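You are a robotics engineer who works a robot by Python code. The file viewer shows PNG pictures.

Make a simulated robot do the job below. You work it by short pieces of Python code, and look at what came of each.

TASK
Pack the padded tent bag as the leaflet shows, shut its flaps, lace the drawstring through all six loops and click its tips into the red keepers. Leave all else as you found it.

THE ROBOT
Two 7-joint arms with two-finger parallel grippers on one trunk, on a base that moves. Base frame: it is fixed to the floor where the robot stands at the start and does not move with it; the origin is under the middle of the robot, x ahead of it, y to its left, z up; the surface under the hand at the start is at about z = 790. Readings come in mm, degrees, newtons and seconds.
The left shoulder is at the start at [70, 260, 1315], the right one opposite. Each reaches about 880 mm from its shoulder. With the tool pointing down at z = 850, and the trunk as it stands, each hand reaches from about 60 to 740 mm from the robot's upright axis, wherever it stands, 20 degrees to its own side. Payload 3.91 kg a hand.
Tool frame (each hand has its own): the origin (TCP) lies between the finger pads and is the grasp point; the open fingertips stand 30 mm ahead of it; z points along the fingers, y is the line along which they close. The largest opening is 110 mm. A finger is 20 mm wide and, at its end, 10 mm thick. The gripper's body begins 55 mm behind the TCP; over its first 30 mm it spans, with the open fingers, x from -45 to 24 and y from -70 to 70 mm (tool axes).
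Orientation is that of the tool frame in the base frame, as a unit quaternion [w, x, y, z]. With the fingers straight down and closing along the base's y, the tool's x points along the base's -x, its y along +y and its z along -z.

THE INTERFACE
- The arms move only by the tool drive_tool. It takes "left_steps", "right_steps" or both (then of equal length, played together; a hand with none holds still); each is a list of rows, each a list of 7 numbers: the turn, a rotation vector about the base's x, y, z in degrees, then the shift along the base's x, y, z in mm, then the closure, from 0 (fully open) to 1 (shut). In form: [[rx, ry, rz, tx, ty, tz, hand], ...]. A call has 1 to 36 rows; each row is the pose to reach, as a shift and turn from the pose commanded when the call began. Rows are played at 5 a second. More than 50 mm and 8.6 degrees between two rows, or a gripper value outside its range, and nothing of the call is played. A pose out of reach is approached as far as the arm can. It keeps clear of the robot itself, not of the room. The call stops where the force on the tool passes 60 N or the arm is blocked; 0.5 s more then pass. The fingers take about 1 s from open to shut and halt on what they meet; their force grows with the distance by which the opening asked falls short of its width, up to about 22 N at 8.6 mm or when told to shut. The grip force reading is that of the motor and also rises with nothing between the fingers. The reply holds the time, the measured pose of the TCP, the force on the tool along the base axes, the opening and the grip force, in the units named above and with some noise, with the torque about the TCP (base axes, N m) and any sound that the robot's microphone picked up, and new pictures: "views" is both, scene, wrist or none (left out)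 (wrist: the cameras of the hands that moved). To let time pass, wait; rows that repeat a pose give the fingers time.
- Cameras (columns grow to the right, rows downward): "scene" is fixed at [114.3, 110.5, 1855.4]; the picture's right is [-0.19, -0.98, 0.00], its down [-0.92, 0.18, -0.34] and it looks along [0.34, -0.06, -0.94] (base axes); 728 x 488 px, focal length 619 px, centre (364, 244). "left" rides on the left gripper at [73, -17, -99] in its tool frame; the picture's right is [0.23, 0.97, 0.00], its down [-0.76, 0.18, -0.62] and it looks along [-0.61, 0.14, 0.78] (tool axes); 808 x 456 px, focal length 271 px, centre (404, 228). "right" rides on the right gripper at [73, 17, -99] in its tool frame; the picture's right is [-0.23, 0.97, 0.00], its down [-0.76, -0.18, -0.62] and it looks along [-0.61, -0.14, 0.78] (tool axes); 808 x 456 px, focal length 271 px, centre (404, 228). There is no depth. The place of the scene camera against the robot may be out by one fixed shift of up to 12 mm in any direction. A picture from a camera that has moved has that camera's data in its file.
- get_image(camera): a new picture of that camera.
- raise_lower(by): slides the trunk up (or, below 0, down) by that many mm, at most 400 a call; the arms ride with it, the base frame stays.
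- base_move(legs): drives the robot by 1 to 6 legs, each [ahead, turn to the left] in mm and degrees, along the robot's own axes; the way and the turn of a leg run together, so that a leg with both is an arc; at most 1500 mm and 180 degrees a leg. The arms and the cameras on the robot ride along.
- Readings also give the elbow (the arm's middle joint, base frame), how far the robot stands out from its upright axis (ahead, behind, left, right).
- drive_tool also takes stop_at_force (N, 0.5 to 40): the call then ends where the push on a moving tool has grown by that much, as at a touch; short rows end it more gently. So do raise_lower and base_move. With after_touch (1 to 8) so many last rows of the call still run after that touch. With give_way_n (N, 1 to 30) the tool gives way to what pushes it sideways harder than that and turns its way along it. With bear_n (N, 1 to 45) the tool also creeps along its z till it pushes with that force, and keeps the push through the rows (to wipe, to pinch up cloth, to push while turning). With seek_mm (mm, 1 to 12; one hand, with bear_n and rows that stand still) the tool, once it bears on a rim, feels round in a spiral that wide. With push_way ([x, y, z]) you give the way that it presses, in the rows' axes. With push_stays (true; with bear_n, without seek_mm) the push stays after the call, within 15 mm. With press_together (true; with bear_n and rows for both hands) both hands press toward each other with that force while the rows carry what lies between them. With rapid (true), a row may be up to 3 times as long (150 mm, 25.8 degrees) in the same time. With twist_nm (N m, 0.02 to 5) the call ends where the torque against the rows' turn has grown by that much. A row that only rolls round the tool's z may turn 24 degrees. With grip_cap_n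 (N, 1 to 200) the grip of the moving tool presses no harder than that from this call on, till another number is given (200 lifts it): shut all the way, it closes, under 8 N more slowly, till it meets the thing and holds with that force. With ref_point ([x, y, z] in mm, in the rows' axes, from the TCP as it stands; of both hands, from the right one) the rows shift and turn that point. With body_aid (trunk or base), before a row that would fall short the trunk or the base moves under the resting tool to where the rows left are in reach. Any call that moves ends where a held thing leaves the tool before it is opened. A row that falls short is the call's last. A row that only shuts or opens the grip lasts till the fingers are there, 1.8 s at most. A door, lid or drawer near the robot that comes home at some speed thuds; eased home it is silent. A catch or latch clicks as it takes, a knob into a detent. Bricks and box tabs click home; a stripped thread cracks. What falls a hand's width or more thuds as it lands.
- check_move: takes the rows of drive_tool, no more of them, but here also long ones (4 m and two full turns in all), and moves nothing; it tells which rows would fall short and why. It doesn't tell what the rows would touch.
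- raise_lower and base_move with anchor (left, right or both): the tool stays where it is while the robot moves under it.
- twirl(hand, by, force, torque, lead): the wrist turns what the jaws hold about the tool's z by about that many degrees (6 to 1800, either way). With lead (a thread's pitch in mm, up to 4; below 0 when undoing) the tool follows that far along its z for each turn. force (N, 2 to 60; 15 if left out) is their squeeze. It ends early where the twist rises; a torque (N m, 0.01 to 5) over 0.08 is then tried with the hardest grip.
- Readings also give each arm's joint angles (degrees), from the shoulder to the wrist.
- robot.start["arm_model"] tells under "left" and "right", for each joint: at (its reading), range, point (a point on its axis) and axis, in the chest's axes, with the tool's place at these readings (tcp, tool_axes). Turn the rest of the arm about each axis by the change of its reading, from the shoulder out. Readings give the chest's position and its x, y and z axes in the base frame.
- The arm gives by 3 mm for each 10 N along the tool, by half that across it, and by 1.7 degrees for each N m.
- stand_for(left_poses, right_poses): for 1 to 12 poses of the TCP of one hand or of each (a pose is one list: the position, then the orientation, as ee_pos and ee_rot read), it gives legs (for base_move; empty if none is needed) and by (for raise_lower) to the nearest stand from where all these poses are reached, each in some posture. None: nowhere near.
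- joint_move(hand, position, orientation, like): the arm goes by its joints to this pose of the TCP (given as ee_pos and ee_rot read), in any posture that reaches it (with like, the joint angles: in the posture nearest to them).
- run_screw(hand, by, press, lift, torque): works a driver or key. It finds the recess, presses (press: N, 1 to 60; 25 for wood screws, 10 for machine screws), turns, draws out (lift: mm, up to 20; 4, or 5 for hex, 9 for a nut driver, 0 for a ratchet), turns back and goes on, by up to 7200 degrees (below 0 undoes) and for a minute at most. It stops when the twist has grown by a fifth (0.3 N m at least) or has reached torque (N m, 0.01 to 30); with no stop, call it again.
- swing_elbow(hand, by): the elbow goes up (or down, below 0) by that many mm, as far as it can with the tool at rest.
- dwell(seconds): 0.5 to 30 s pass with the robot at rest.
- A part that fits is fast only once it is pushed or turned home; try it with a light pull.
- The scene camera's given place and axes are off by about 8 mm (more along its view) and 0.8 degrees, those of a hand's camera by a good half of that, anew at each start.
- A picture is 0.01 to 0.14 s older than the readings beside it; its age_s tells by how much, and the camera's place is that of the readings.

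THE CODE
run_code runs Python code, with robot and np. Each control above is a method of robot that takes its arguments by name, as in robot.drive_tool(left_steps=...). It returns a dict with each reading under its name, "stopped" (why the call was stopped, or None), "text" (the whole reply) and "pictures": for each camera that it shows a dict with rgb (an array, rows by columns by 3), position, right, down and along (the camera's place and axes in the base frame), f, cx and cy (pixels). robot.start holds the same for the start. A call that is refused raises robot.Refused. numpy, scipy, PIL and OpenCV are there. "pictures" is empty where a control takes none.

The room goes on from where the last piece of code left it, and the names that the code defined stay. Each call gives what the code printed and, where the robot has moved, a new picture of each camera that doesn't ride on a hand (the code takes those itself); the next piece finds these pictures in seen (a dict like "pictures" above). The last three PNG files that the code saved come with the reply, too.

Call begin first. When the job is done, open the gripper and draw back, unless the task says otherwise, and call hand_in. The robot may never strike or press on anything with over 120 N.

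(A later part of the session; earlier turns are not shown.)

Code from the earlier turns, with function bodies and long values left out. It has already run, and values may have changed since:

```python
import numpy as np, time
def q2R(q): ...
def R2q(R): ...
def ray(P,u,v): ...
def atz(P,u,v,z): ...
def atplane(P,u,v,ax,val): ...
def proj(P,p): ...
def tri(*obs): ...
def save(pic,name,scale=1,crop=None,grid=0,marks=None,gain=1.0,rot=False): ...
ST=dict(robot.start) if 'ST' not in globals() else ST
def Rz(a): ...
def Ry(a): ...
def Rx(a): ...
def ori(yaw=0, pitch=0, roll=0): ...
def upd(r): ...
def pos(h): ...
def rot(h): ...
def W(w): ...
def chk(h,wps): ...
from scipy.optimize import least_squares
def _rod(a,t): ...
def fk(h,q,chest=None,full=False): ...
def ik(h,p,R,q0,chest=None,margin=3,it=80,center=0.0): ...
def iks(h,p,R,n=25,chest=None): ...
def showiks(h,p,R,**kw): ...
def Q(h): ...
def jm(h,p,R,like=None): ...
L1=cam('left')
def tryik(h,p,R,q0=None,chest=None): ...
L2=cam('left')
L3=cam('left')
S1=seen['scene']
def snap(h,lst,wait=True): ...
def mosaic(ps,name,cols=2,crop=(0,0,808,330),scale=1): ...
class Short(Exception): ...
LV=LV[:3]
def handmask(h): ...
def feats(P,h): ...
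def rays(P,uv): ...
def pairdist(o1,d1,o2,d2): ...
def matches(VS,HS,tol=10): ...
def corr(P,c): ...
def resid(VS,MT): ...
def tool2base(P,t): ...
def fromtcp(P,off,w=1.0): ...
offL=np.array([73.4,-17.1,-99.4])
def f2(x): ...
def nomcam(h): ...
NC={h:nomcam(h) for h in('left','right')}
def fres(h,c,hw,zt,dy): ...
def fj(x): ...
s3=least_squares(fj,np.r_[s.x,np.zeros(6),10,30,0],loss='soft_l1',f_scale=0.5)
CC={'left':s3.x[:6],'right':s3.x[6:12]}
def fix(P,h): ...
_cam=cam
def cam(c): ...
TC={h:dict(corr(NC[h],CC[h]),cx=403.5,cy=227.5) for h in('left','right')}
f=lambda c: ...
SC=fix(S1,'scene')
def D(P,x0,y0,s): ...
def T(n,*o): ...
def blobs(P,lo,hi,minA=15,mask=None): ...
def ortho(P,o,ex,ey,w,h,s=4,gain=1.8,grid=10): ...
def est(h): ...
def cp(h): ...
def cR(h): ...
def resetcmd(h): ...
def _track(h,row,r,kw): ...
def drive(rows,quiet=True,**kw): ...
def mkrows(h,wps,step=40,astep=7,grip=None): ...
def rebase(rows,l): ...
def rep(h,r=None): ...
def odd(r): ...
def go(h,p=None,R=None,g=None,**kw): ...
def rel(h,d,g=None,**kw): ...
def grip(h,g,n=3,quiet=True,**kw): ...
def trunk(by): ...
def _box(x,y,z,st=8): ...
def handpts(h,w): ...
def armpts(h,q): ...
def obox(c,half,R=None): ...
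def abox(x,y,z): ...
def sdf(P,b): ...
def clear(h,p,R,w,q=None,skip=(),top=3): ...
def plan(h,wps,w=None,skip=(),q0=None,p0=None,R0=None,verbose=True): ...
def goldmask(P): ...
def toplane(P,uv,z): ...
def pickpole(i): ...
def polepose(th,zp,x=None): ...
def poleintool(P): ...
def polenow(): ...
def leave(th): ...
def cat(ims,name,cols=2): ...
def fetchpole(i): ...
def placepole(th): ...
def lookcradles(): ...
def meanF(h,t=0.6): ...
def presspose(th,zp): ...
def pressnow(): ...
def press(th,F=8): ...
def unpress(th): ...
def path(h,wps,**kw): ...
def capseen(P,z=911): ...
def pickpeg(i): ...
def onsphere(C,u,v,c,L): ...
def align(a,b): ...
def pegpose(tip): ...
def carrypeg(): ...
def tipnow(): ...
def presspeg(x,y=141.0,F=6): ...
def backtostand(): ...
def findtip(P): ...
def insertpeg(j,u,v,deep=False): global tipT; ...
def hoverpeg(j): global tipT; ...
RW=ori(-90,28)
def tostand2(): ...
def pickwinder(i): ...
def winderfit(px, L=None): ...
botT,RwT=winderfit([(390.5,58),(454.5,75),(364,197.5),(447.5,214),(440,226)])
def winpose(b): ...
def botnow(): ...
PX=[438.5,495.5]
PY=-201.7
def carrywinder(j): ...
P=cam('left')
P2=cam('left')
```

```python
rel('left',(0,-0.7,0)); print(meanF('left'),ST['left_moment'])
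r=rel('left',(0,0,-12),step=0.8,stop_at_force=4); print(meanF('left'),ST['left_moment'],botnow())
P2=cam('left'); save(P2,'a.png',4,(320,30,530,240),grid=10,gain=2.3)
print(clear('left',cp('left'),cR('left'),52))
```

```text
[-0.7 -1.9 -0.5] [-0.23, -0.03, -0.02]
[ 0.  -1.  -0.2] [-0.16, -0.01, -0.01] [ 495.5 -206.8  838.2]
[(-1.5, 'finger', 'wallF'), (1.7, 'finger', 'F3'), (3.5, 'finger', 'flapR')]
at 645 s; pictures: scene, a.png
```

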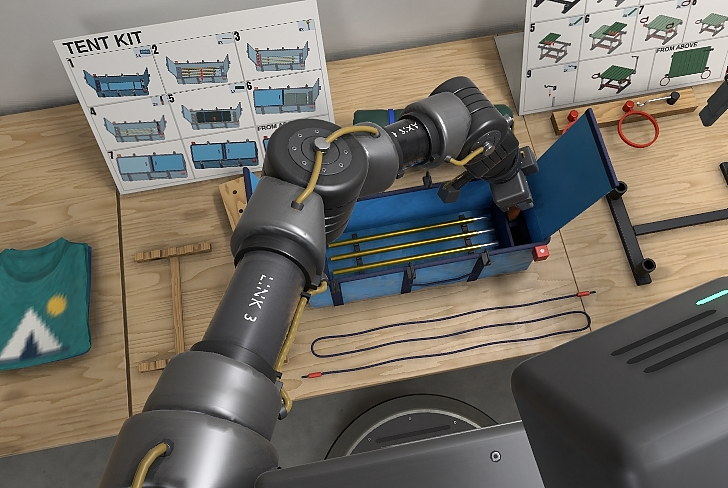

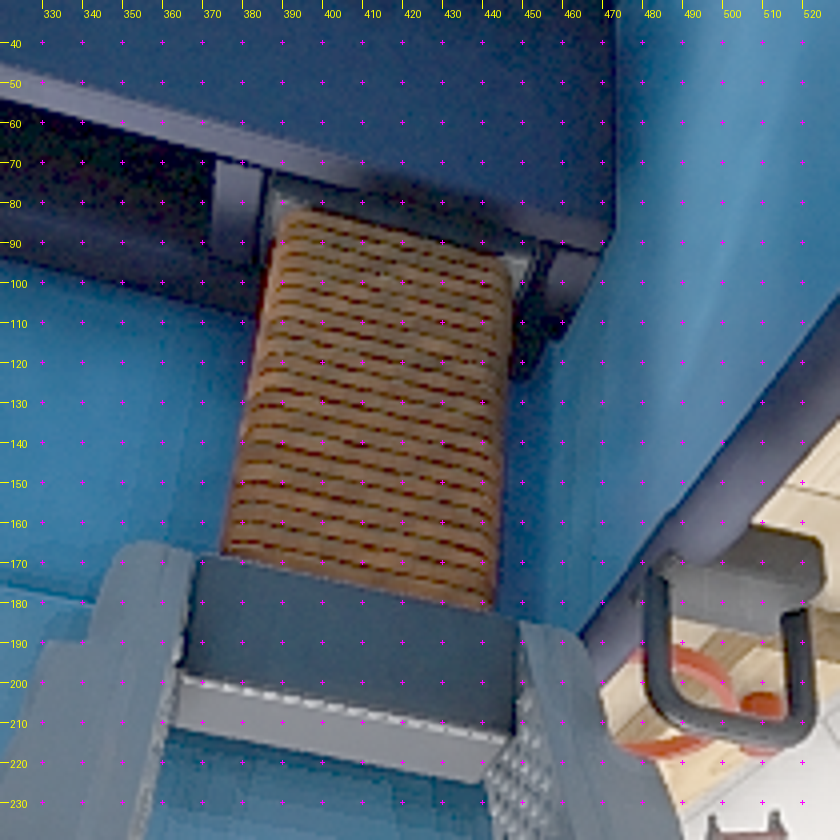

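```python
grip('left',W(50),n=4,quiet=False)
P=cam('left')
rel('left',(0,4,20),step=6)
def presswinder(j,F=6):
    R=ori(-90,24); top=np.array([PX[j],-201.5,945.])
    go('left',top-R.apply((3,0,30)),R,g=W(1),hold=4)
    r=rel('left',(0,0,-55),step=1.6,stop_at_force=2); print('touch',np.round(est('left')+rot('left').apply((10,0,30)),1))
    r=rel('left',(0,0,-8),step=0.6,stop_at_force=F); print('pressed',np.round(est('left')+rot('left').apply((10,0,30)),1),meanF('left'))
    Q_=cam('left')
    rel('left',(0,5,50),step=8); return Q_
save(P,'a.png',4,(320,30,530,240),grid=10,gain=2.3)
```

```text
left pos [ 494.2 -191.7  963. ] z [ 0.   -0.46 -0.89] F [-0.7, 0.6, 0.7] w 49.9 q [  70  -16 -110   52  -42    3   69]
at 648 s; pictures: scene, a.png
```

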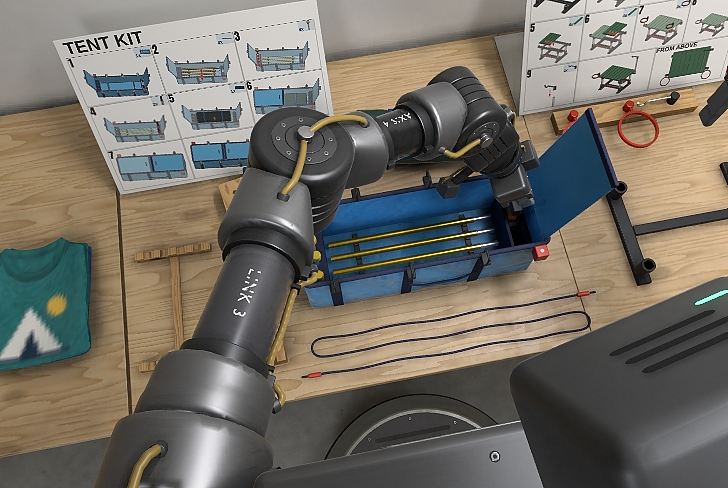

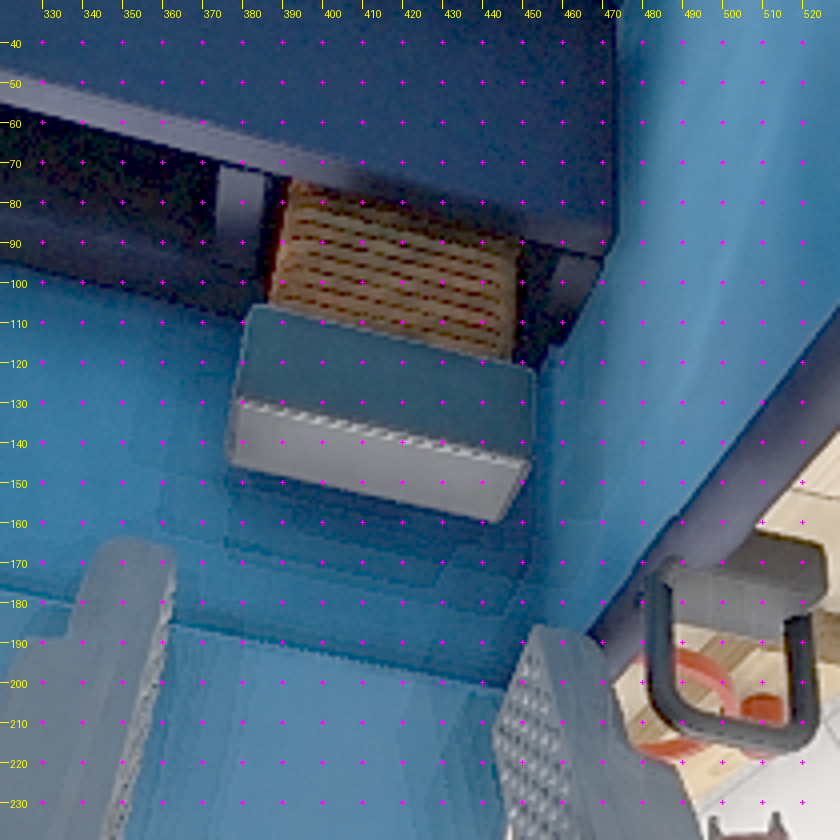

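```python
presswinder(1)
tostand2(); PW=pickwinder(1)
```

```text
left pos [ 496.1 -192.4  937.3] z [-0.   -0.4  -0.92] F [-1.0, 0.6, 1.0] w 0.3 q [  67  -21 -112   41  -44    6   66]
   > stopped in row 25 (left hand): the force on the tool changed by as much as was asked; the commanded pose now lies on the row's line, as far along as the tool got
touch [ 495.9 -195.5  906.3]
left pos [ 496.5 -193.2  936.9] z [-0.   -0.4  -0.92] F [0.1, 0.5, 1.5] w 0.3 q [  67  -22 -112   41  -44    6   66]
   > stopped in row 7 (left hand): the force on the tool changed by as much as was asked; the commanded pose now lies on the row's line, as far along as the tool got
pressed [ 496.6 -196.3  906.2] [0.  0.7 0.7]
width 45.3 [-0.1 -0.5  0.2]
[ 0.7 -0.4 -0.5] 45.3
at 677 s; pictures: scene, a.png, b.png
```

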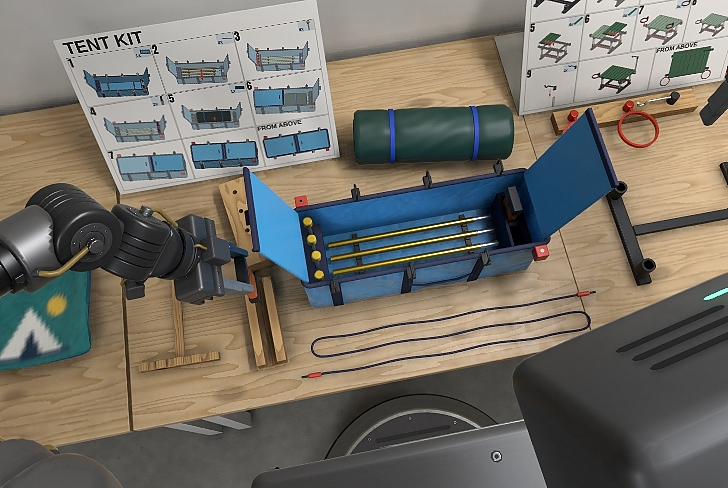

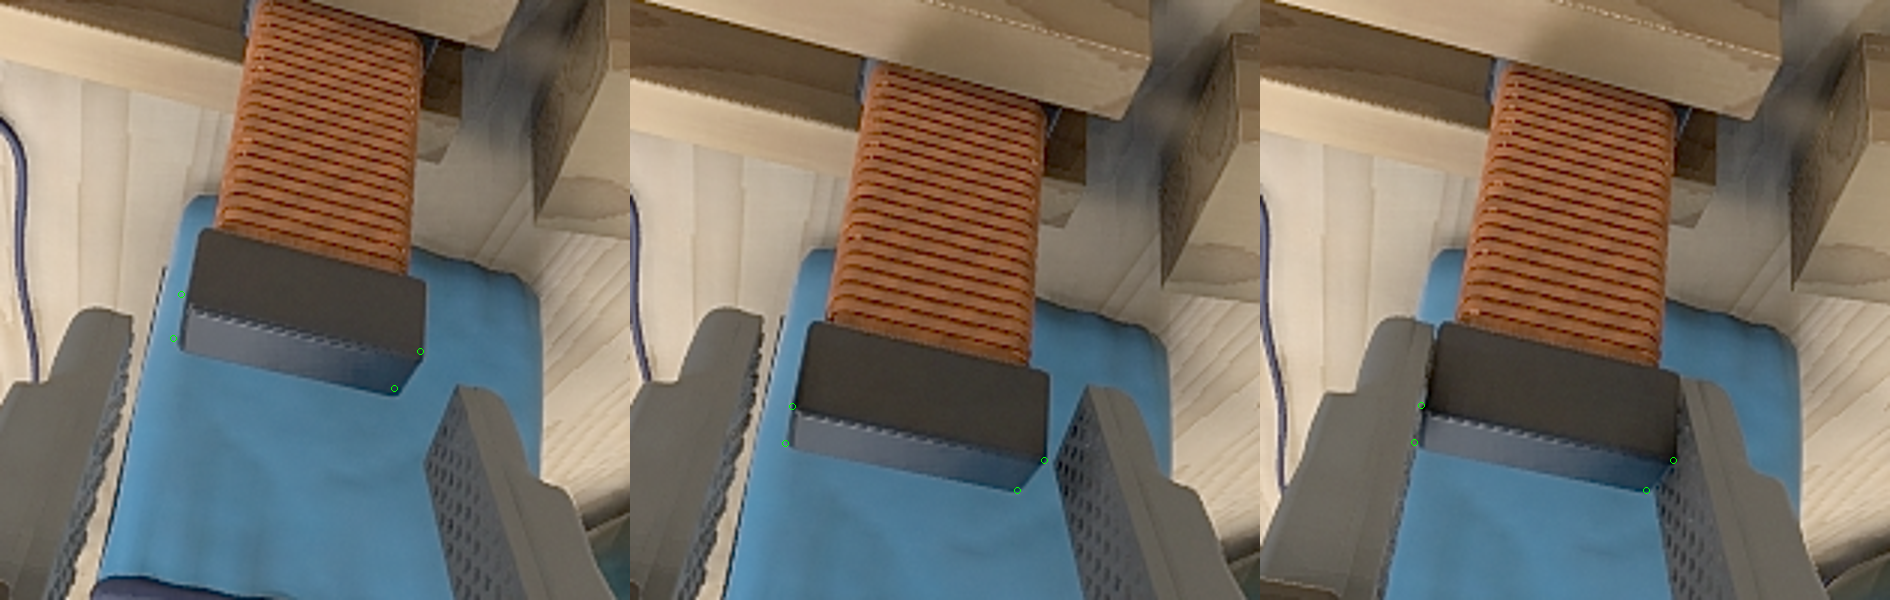

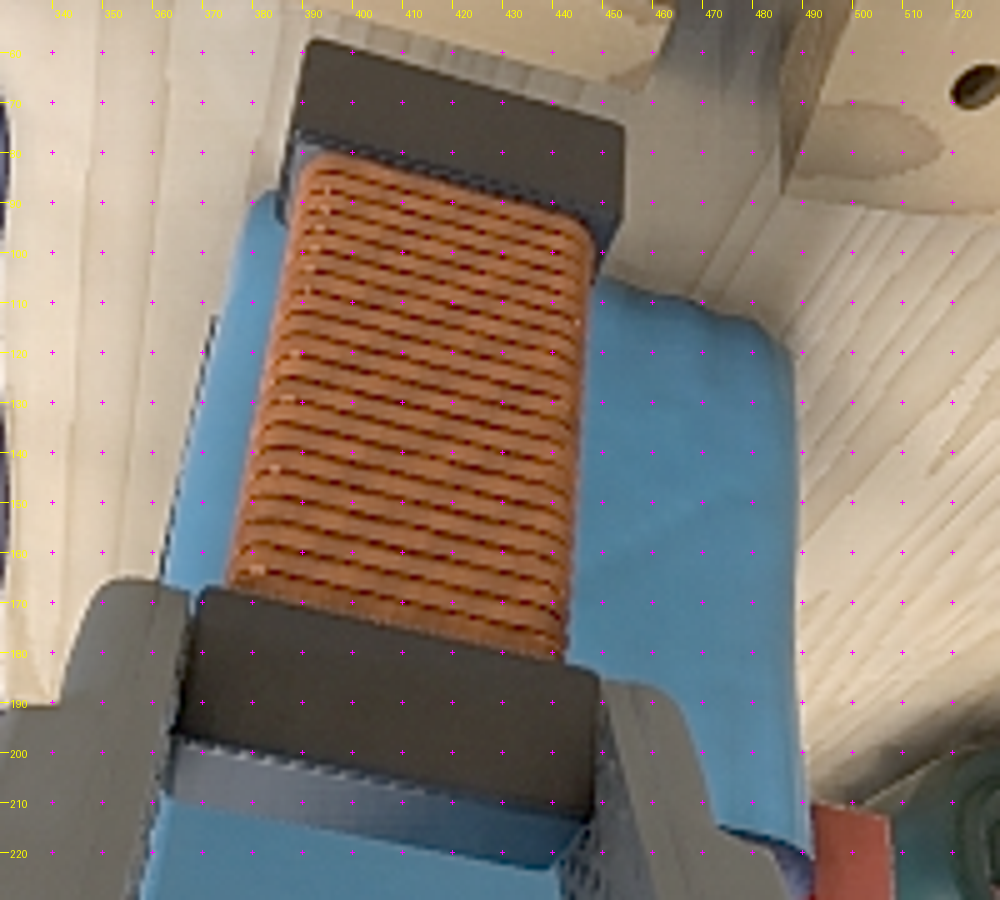

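```python
PY=-207.2; PX=[438.2,495.5]
P=carrywinder(0)
r=rel('left',(0,0,-12),step=1,stop_at_force=2); P1=cam('left'); print(botnow())
cat([save(Q_,None,4,(340,30,500,140),grid=10,gain=2.3) for Q_ in(P,P1)],'a.png')
```

```text
[ 400.  320. 1100.] ikerr 0.0 [ 78  69 -96 120 -56   6  49] [(35.3, 'body', 'tabL'), (48.5, 'body', 'flapL'), (58.3, 'finger', 'tabL')]
[ 440.  320. 1265.] ikerr 0.0 [ 99  66 -87 118 -75  25  59] [(79.1, 'finger', 'tabL'), (84.2, 'finger', 'flapL'), (125.4, 'body', 'flapL')]
[ 460.  -40. 1265.] ikerr 0.0 [ 97  14 -86 108 -66   5  98] [(126.2, 'finger', 'flapL'), (155.8, 'finger', 'tabL'), (203.4, 'body', 'flapL')]
[ 438. -136. 1125.] ikerr 0.0 [ 83  -2 -96  94 -58  -9  92] [(103.4, 'finger', 'tabR'), (105.3, 'finger', 'flapR'), (140.6, 'finger', 'N3')]
[ 438. -176. 1025.] ikerr 0.0 [  73   -9 -103   77  -49  -11   81] [(37.6, 'finger', 'flapR'), (61.6, 'finger', 'wallN'), (62.4, 'finger', 'keepR')]
[ 438.2 -206.7  870.3]
[ 437.6 -206.1  859.4]
at 689 s; pictures: scene, a.png
```

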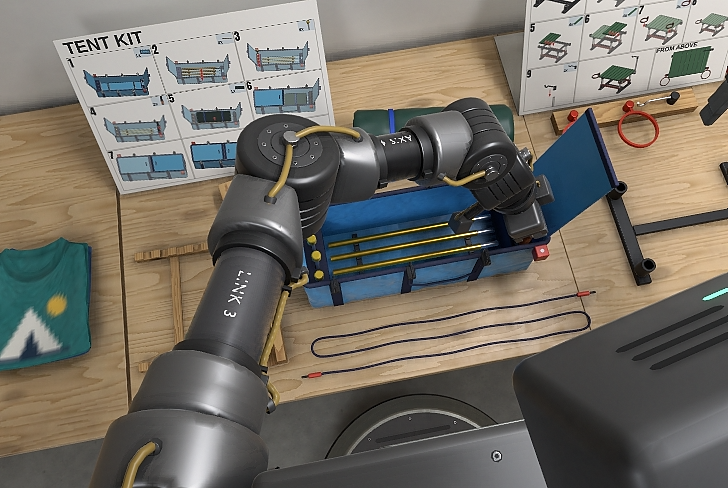

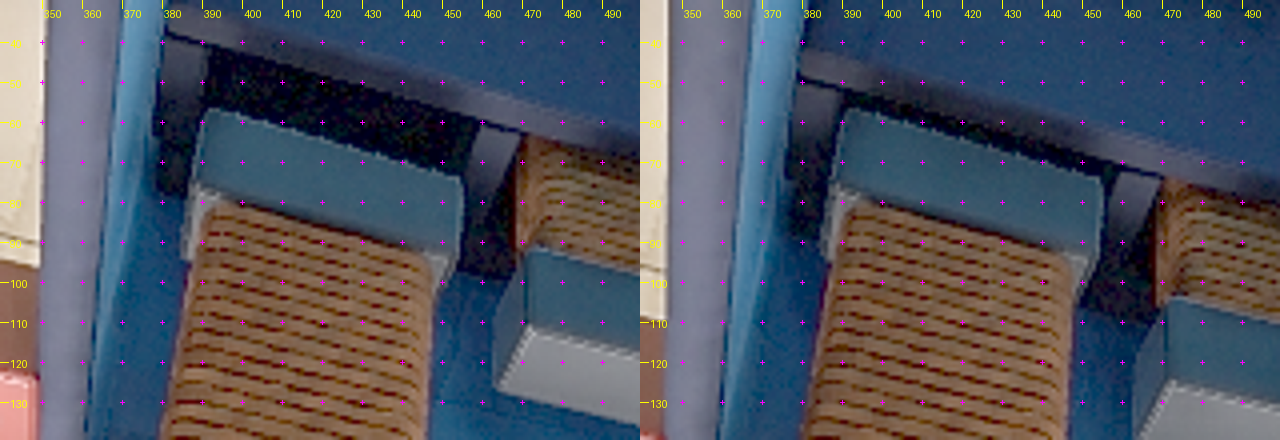

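```python
rel('left',(0.4,-0.9,0))
r=rel('left',(0,0,-21),step=0.8,stop_at_force=3.5); print(meanF('left'),botnow())
P=cam('left')
if botnow()[2]<843:
    grip('left',W(50),n=4); rel('left',(0,4,20),step=6); presswinder(0)
    go('left',(467,-150,990),ori(-90,20),g=W(60))
P1=cam('left')
cat([save(Q_,None,3,(290,30,540,240),gain=2.0) for Q_ in(P,P1)],'a.png')
```

```text
left pos [ 437.7 -194.1  965.7] z [-0.   -0.46 -0.89] F [-0.8, 1.1, -0.9] w 45.3 q [  68  -13 -107   66  -43   -9   74]
   > stopped in row 26 (left hand): the force on the tool changed by as much as was asked; the commanded pose now lies on the row's line, as far along as the tool got
[-0.8 -0.3 -0.6] [ 438.3 -208.   841.5]
left pos [ 439.3 -191.9  937.6] z [-0.   -0.41 -0.91] F [0.1, 0.3, 0.1] w 0.0 q [  65  -16 -109   58  -44   -7   71]
   > stopped in row 26 (left hand): the force on the tool changed by as much as was asked; the commanded pose now lies on the row's line, as far along as the tool got
touch [ 438.5 -195.4  906.7]
left pos [ 438.9 -192.4  937.4] z [-0.   -0.41 -0.91] F [-0.2, 0.2, 0.6] w 0.0 q [  65  -16 -109   58  -44   -8   71]
   > stopped in row 9 (left hand): the force on the tool changed by as much as was asked; the commanded pose now lies on the row's line, as far along as the tool got
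pressed [ 438.  -195.8  906.4] [-0.1 -0.5 -0.3]
at 711 s; pictures: scene, a.png
```

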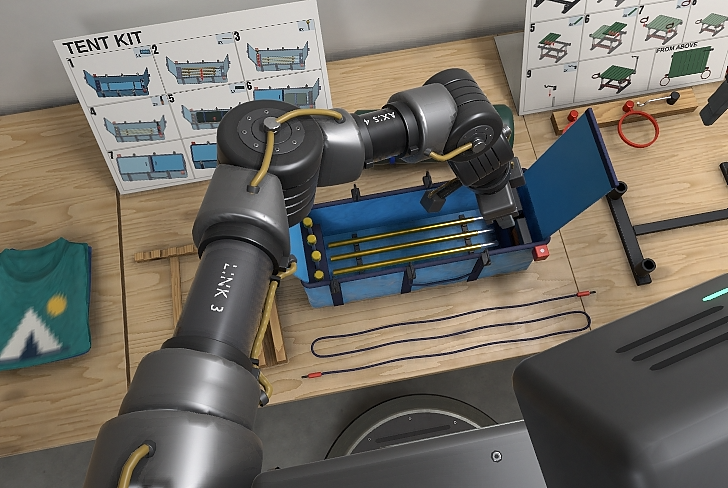

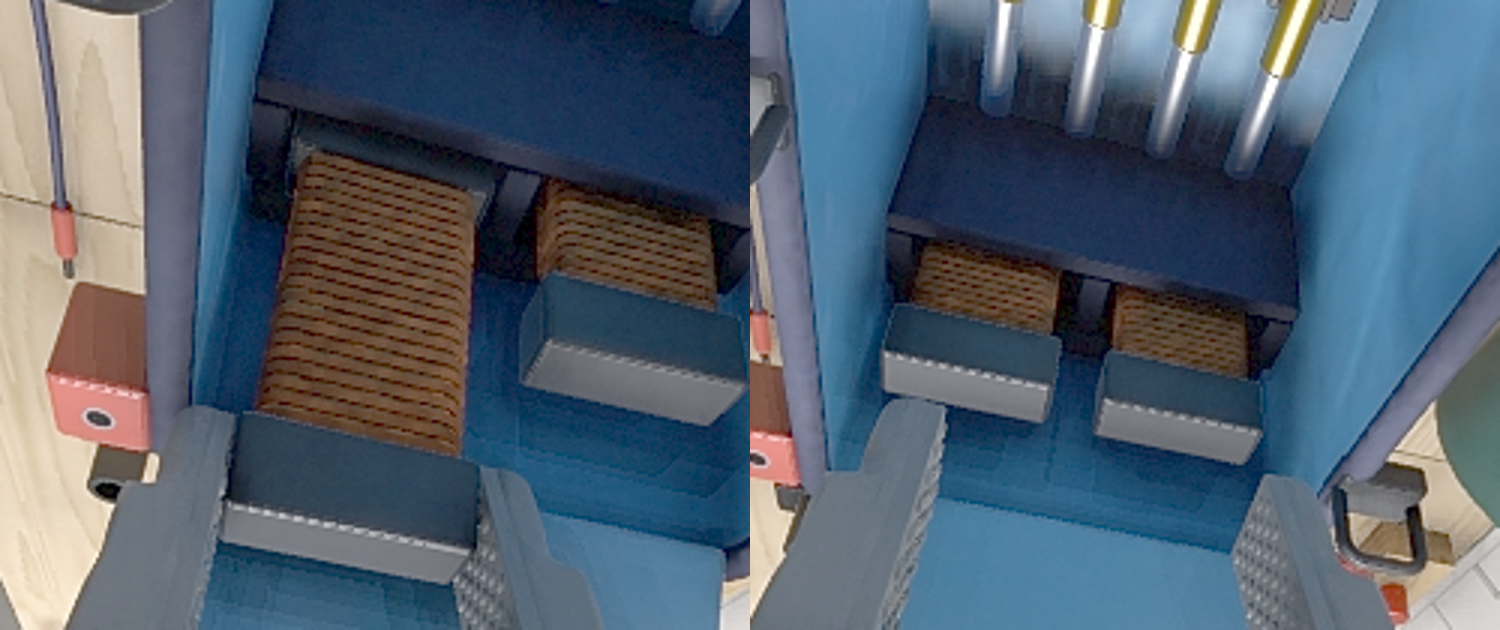

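```python
path('left',[((480,-60,1050),ori(-90,20)),((590,0,1060),ori(-90,25))]); RA=cam('left'); print(Q('left'))
go('left',(630,90,1000),ori(-90,25)); RB=cam('left')
Sx=cam('scene')
cat([save(RA,None,2.4,(200,0,808,300),grid=20,gain=1.5),save(RB,None,2.4,(200,0,808,300),grid=20,gain=1.5)],'a.png',1)
save(SC,'b.png',6,(335,85,535,185),grid=10,gain=1.5)
```

```text
[  81.1    9.  -101.4   68.6  -53.2    8.8   61. ]
at 715 s; pictures: scene, a.png, b.png
```

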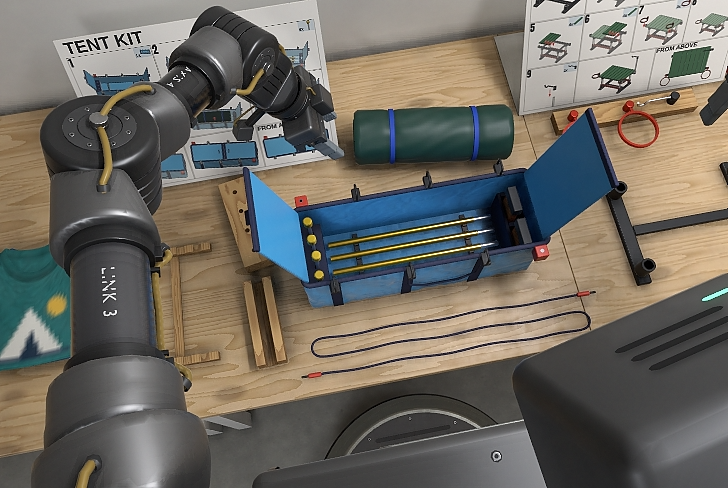

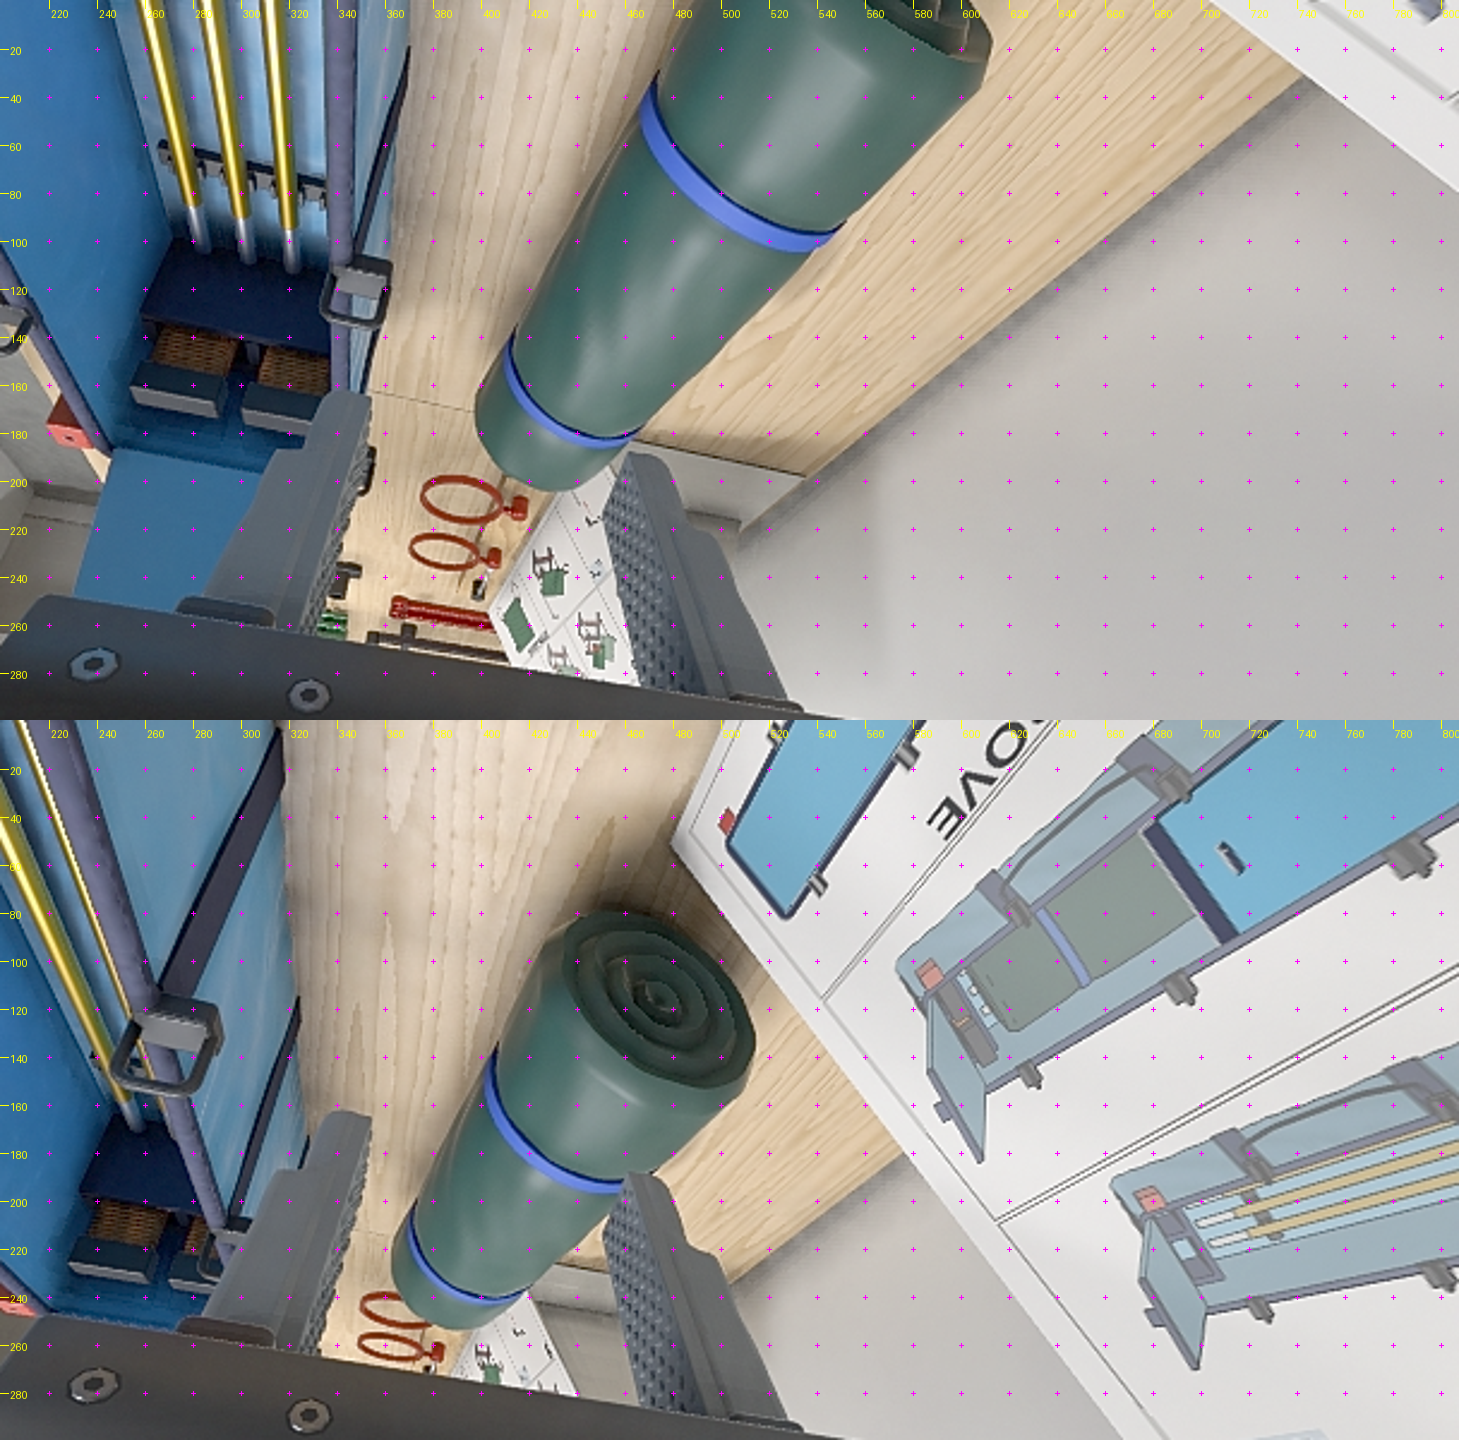

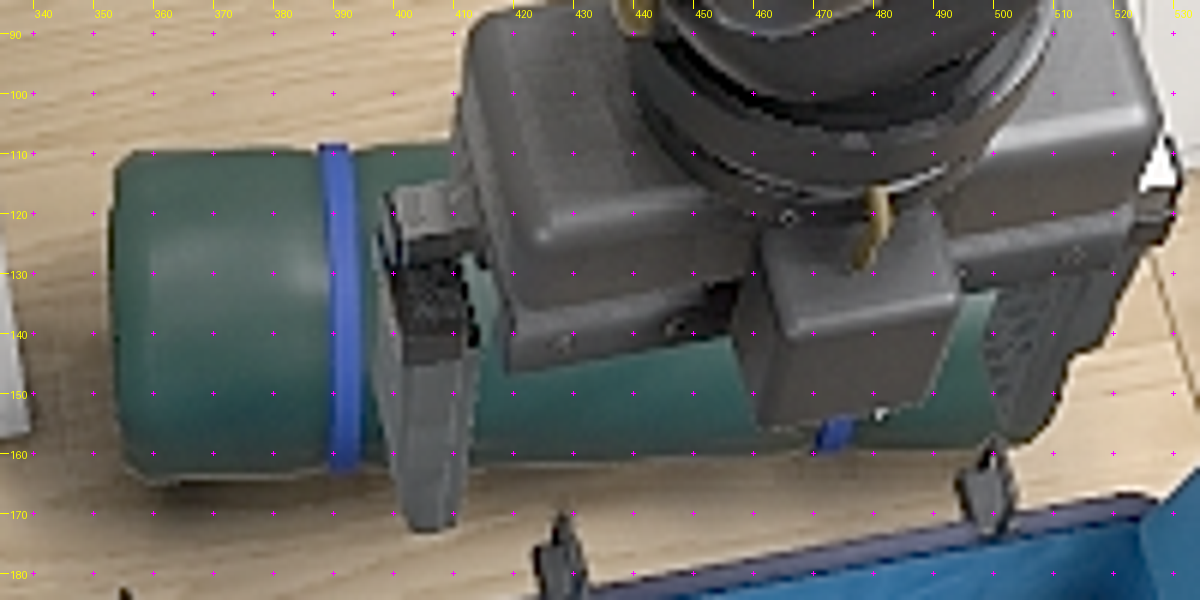

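```python
ra=D(RA,200,0,2.4); rb=D(RB,200,-300,2.4)
obs=[ra(*p) for p in [(660,75),(600,175),(540,285),(514,332),(975,95),(900,170),(848,222),(750,320),(648,425)]]+[rb(*p) for p in [(540,950),(499,1042),(440,1150),(414,1207),(735,1101),(658,1170),(560,1258),(524,1293)]]+[(Sx,*p) for p in [(360,109.5),(440,107),(505,104.5),(365,163.5),(440,161),(505,158.5)]]
def f(x):
    c=np.array([x[0],-120,x[1]]); ax=np.array([np.sin(np.radians(x[2])),np.cos(np.radians(x[2])),0]); out=[]
    for P_,u,v in obs:
        o,d=ray(P_,u,v); n=np.cross(ax,d); n/=np.linalg.norm(n); out.append(abs(n@(c-o))-x[3])
    return np.array(out)
s=least_squares(f,[660,840,8,46],loss='soft_l1'); print(np.round(s.x,1),np.round(s.fun,1))
zc=s.x[1]; print(atz(*rb(655,995),zc),atz(Sx,353,137,zc),atz(Sx,513.5,132,zc),atz(Sx,391.5,137,zc),atz(Sx,475,134,zc))
save(Sx,'b.png',6,(335,85,535,185),grid=10,gain=1.5)
```

```text
[670.3 841.7   8.7  49.3] [-1.2  0.3 -0.3 -0.5  0.4  0.3  0.2  0.   1.   2.5  0.1  1.5 -0.4 -0.1
 -0.6 -1.6 -0.8  0.6 -0.1  0.1 -0.3  0.1 -0.1]
[690.35476979  35.88643943 841.69937242] [695.42519447  39.4301403  841.69937242] [ 648.50339947 -254.62833007  841.69937242] [681.68480415 -30.63635228 841.69937242] [ 658.11057442 -183.7111346   841.69937242]
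at 715 s; pictures: b.png
```

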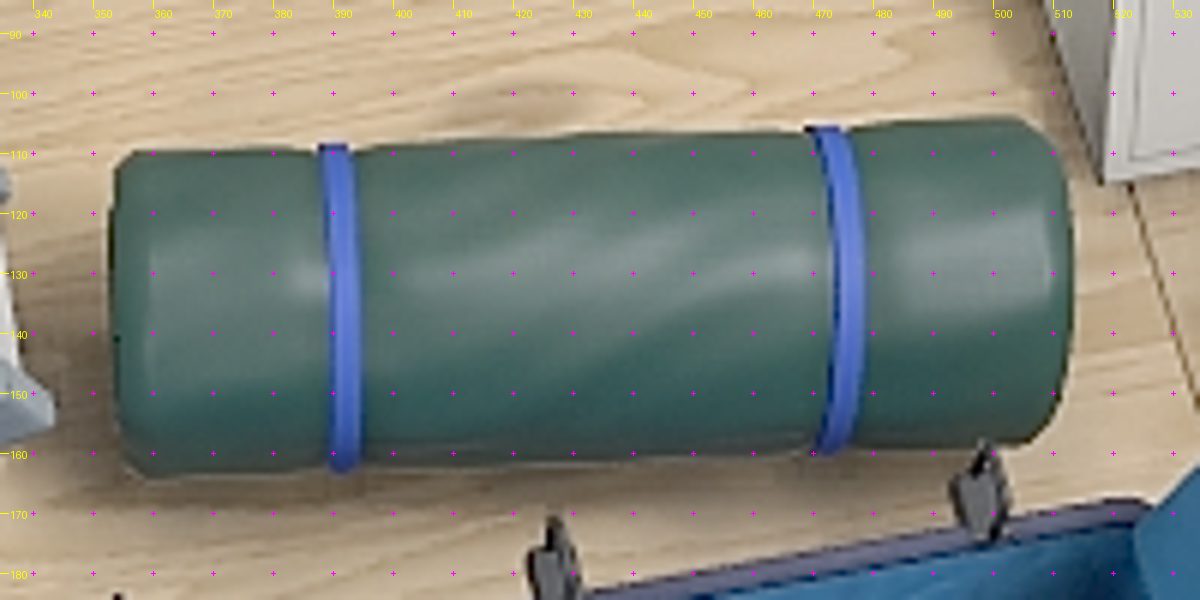

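```python
path('left',[((580,90,1180),ori(-90,20)),((480,400,1180),ori(-135,10)),((460,430,1150),ori(180))])
RV=[]
def rawsnap(h,lst): P=_cam(h); lst.append(P); return P
resetcmd('right')
for p,R in [((480,-350,1210),ori(180,-10)),((520,-120,1180),ori(180,-15)),((560,-60,1080),ori(-135,0)),((520,-20,1060),ori(-90,0)),((470,-60,1050),ori(-45,10)),((400,-60,1030),ori(-5,10))]:
    try: go('right',p,R); rawsnap('right',RV)
    except Short as e: print(e)
print(Q('right'))
for p,R in [((480,-60,1060),ori(-120,0)),((480,-60,1060),ori(140,0)),((520,-40,1080),ori(90,15)),((580,40,1080),ori(45,25))]:
    try: go('right',p,R); rawsnap('right',RV)
    except Short as e: print(e)
print(Q('right'))
mosaic(RV,'a.png',cols=3,scale=0.75)
```

```text
[  95.2   -4.2 -130.7  114.9  -54.9  -20.  -150.5]
[ 77.3   5.6 -90.5  80.3 -62.4 -23.3 111.9]
at 743 s; pictures: scene, a.png
```

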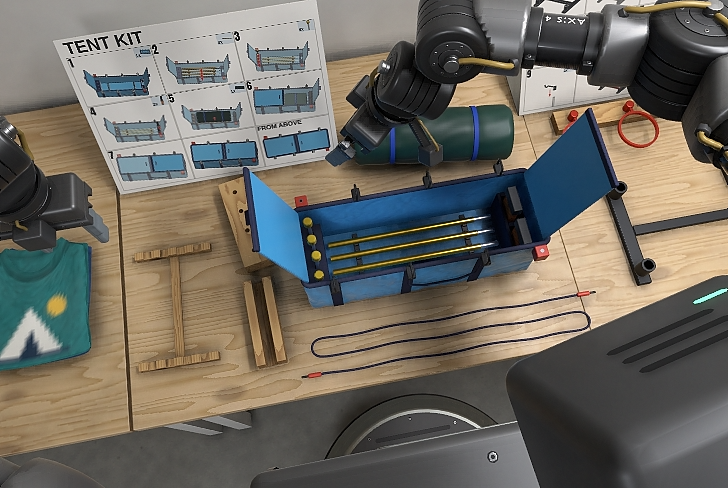

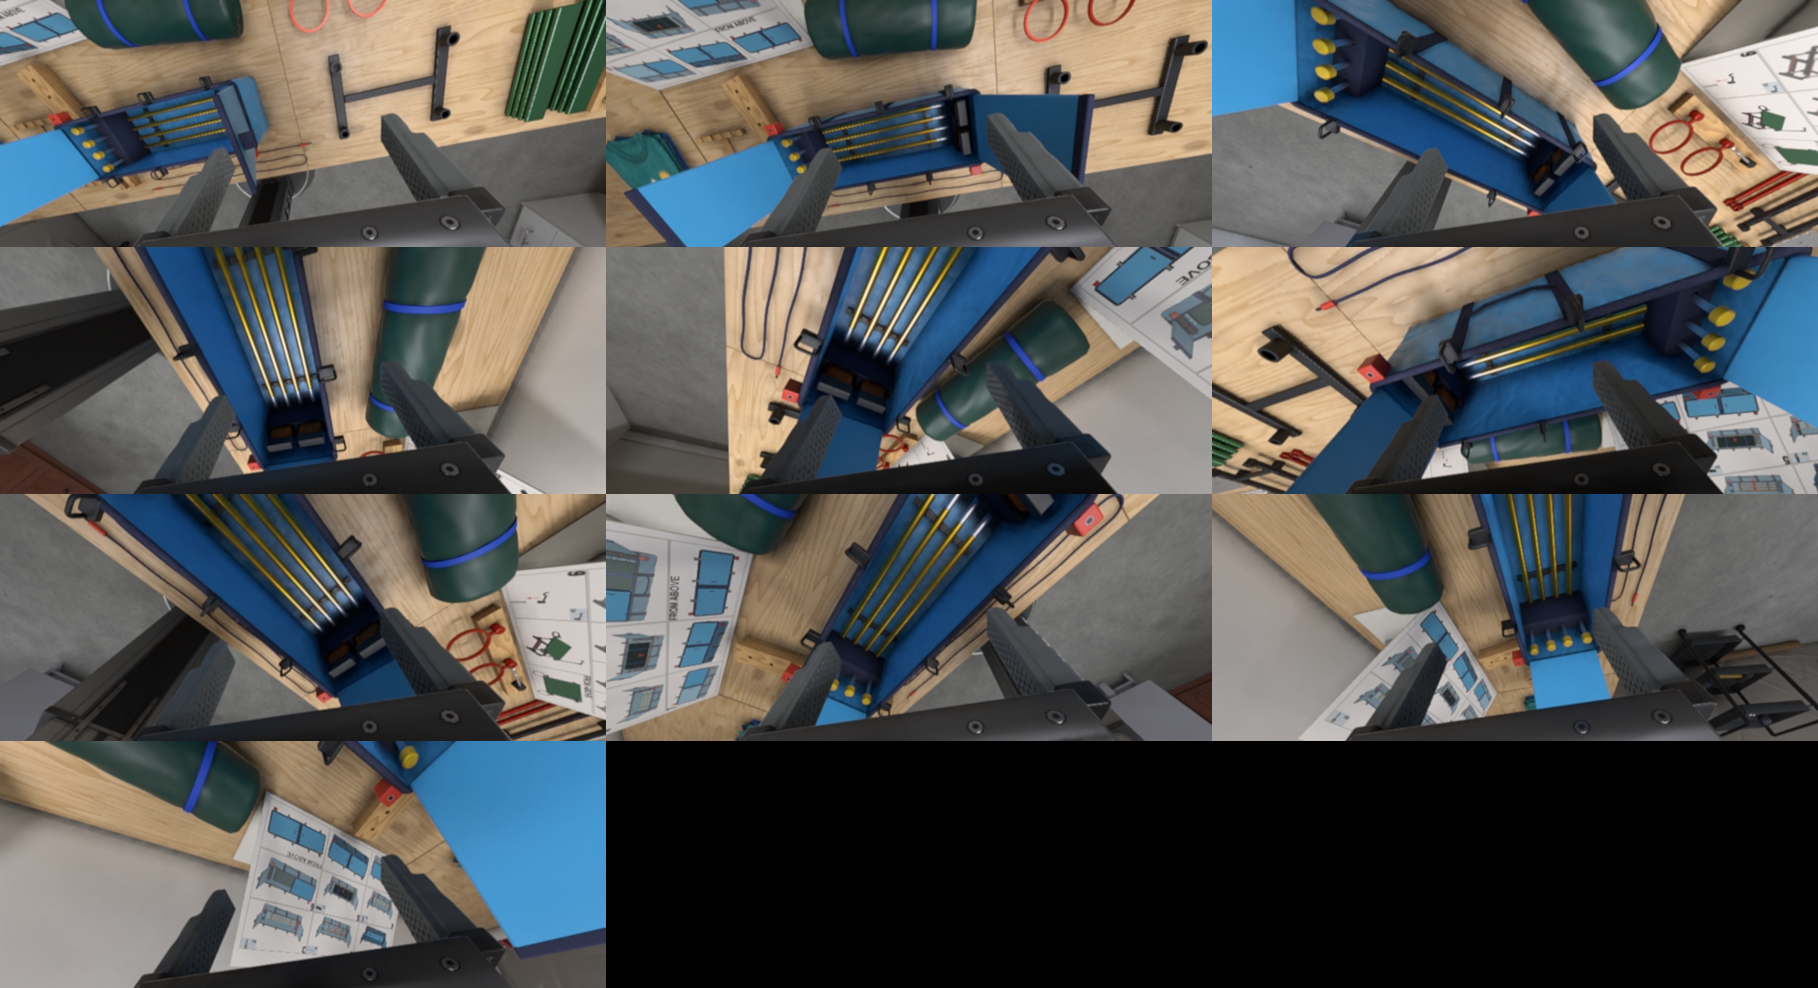

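```python
RV2=[fromtcp(P,NC['right']['position'],0.5) for P in RV]
ref=[corr(S1,CC['scene'])]+[corr(fromtcp(P,offL,0.5),CC['left']) for P in (L1,L2,L3,LV[0],LV[6])]
allv=[corr(P,CC['right']) for P in RV2]+ref
MR=[m for m in matches(allv,['right']*len(RV)+['scene']+['left']*5,tol=7) if m[0]<len(RV)]
print(len(MR),sum(len(m[2]) for m in MR))
fpar=s3.x[12:15]
f=lambda c: np.r_[resid([corr(P,c) for P in RV2]+ref,MR)*0.3,fres('right',c,*fpar),c[3:]/0.6*0.5]
print(np.median(np.abs(resid([corr(P,CC['right']) for P in RV2]+ref,MR))))
s5=least_squares(f,CC['right'],loss='cauchy',f_scale=0.3); print(np.round(CC['right'],2),np.round(s5.x,2),np.median(np.abs(resid([corr(P,s5.x) for P in RV2]+ref,MR))),np.round(fres('right',s5.x,*fpar),1))
ROLL=np.array([672.7,-104.5,840.])
ch0=list(ST['chest position'])
for cz in (1320,1370):
  for t in (0,15):
    ST['chest position']=[0,0,cz]; R=Rz(-8.7)*Ry(-t)*ori(90); z=R.apply([0,0,1]); print(cz,t)
    plan('right',[(ROLL-29*z+[0,0,70],R),(ROLL-29*z,R)],w=110,p0=(560,-60,1050),R0=R,skip=['roll'])
ST['chest position']=ch0
```

```text
37 808
0.30951161580222314
[ 0.96 -3.27  2.1  -0.12 -0.   -0.15] [ 0.28 -2.57  1.08  0.06  0.17 -0.22] 0.2547383301169228 [-0.  -0.  -0.4  0.   1.6 -0.5  0.3 -0.6 -0.2  0.3 -0.3 -0.9  0.6 -0.5
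  0.5  0.3 -0.1  0.4  3.3 -0.8  1.7  1.1]
1320 0
[ 673. -104.  939.] ikerr 0.1 [  83  -13 -138   19  -63   40   54] [(10.6, 'finger', 'F2'), (34.5, 'finger', 'F2b'), (37.4, 'finger', 'wallF')]
[ 673. -104.  869.] ikerr 15.5 [  79  -11 -144   28  -47   38   69] [(48.0, 'finger', 'table'), (56.0, 'finger', 'F2b'), (56.1, 'finger', 'F2')]
1320 15
[ 665. -103.  938.] ikerr 0.0 [  83    4 -107   55  -65   -9   62] [(2.2, 'finger', 'F2'), (26.2, 'finger', 'F2b'), (29.7, 'finger', 'wallF')]
[ 665. -103.  868.] ikerr 0.0 [  76    0 -110   45  -58   -8   56] [(31.2, 'finger', 'table'), (32.4, 'finger', 'F2b'), (32.9, 'finger', 'F2')]
1370 0
[ 673. -104.  939.] ikerr 11.4 [  83   -9 -144   34  -46   37   71] [(10.6, 'finger', 'F2'), (34.5, 'finger', 'F2b'), (37.4, 'finger', 'wallF')]
[ 673. -104.  869.] ikerr 32.3 [  74  -10 -144   26  -43   36   70] [(48.0, 'finger', 'table'), (56.0, 'finger', 'F2b'), (56.1, 'finger', 'F2')]
1370 15
[ 665. -103.  938.] ikerr 0.1 [  79    1 -110   49  -60   -8   59] [(2.2, 'finger', 'F2'), (26.2, 'finger', 'F2b'), (29.7, 'finger', 'wallF')]
[ 665. -103.  868.] ikerr 0.1 [  71   -5 -115   31  -52   -4   52] [(31.2, 'finger', 'table'), (32.4, 'finger', 'F2b'), (32.9, 'finger', 'F2')]
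at 743 s; pictures: none, as the robot has not moved
```

```python
CC['right']=(s5.x+CC['right']*0.5)/1.5; TC['right']=dict(corr(NC['right'],CC['right']),cx=403.5,cy=227.5)
RR=Rz(-8.7)*Ry(-15)*ori(90); ZR=RR.apply([0,0,1])
go('right',(600,-60,1100),RR); trunk(1355-ST['chest position'][2])
go('right',ROLL-29*ZR-70*ZR,RR); P=cam('right')
ax=Rz(-8.7).apply([0,1,0]); nx=RR.apply([0,1,0])
mk=[ROLL+[0,0,1.5]+ax*s+nx*t for s in(-142,-75,0,75,142) for t in(-49.5,49.5)]
save(P,'a.png',2,(0,0,808,330),marks=mk,gain=1.5)
go('right',ROLL-29*ZR-35*ZR,RR,step=8,stop_at_force=3); P=cam('right')
save(P,'b.png',2,(0,0,808,330),marks=mk,gain=1.5)
```

```text
chest [-0.3, -0.5, 1352.0] None
at 750 s; pictures: scene, a.png, b.png
```

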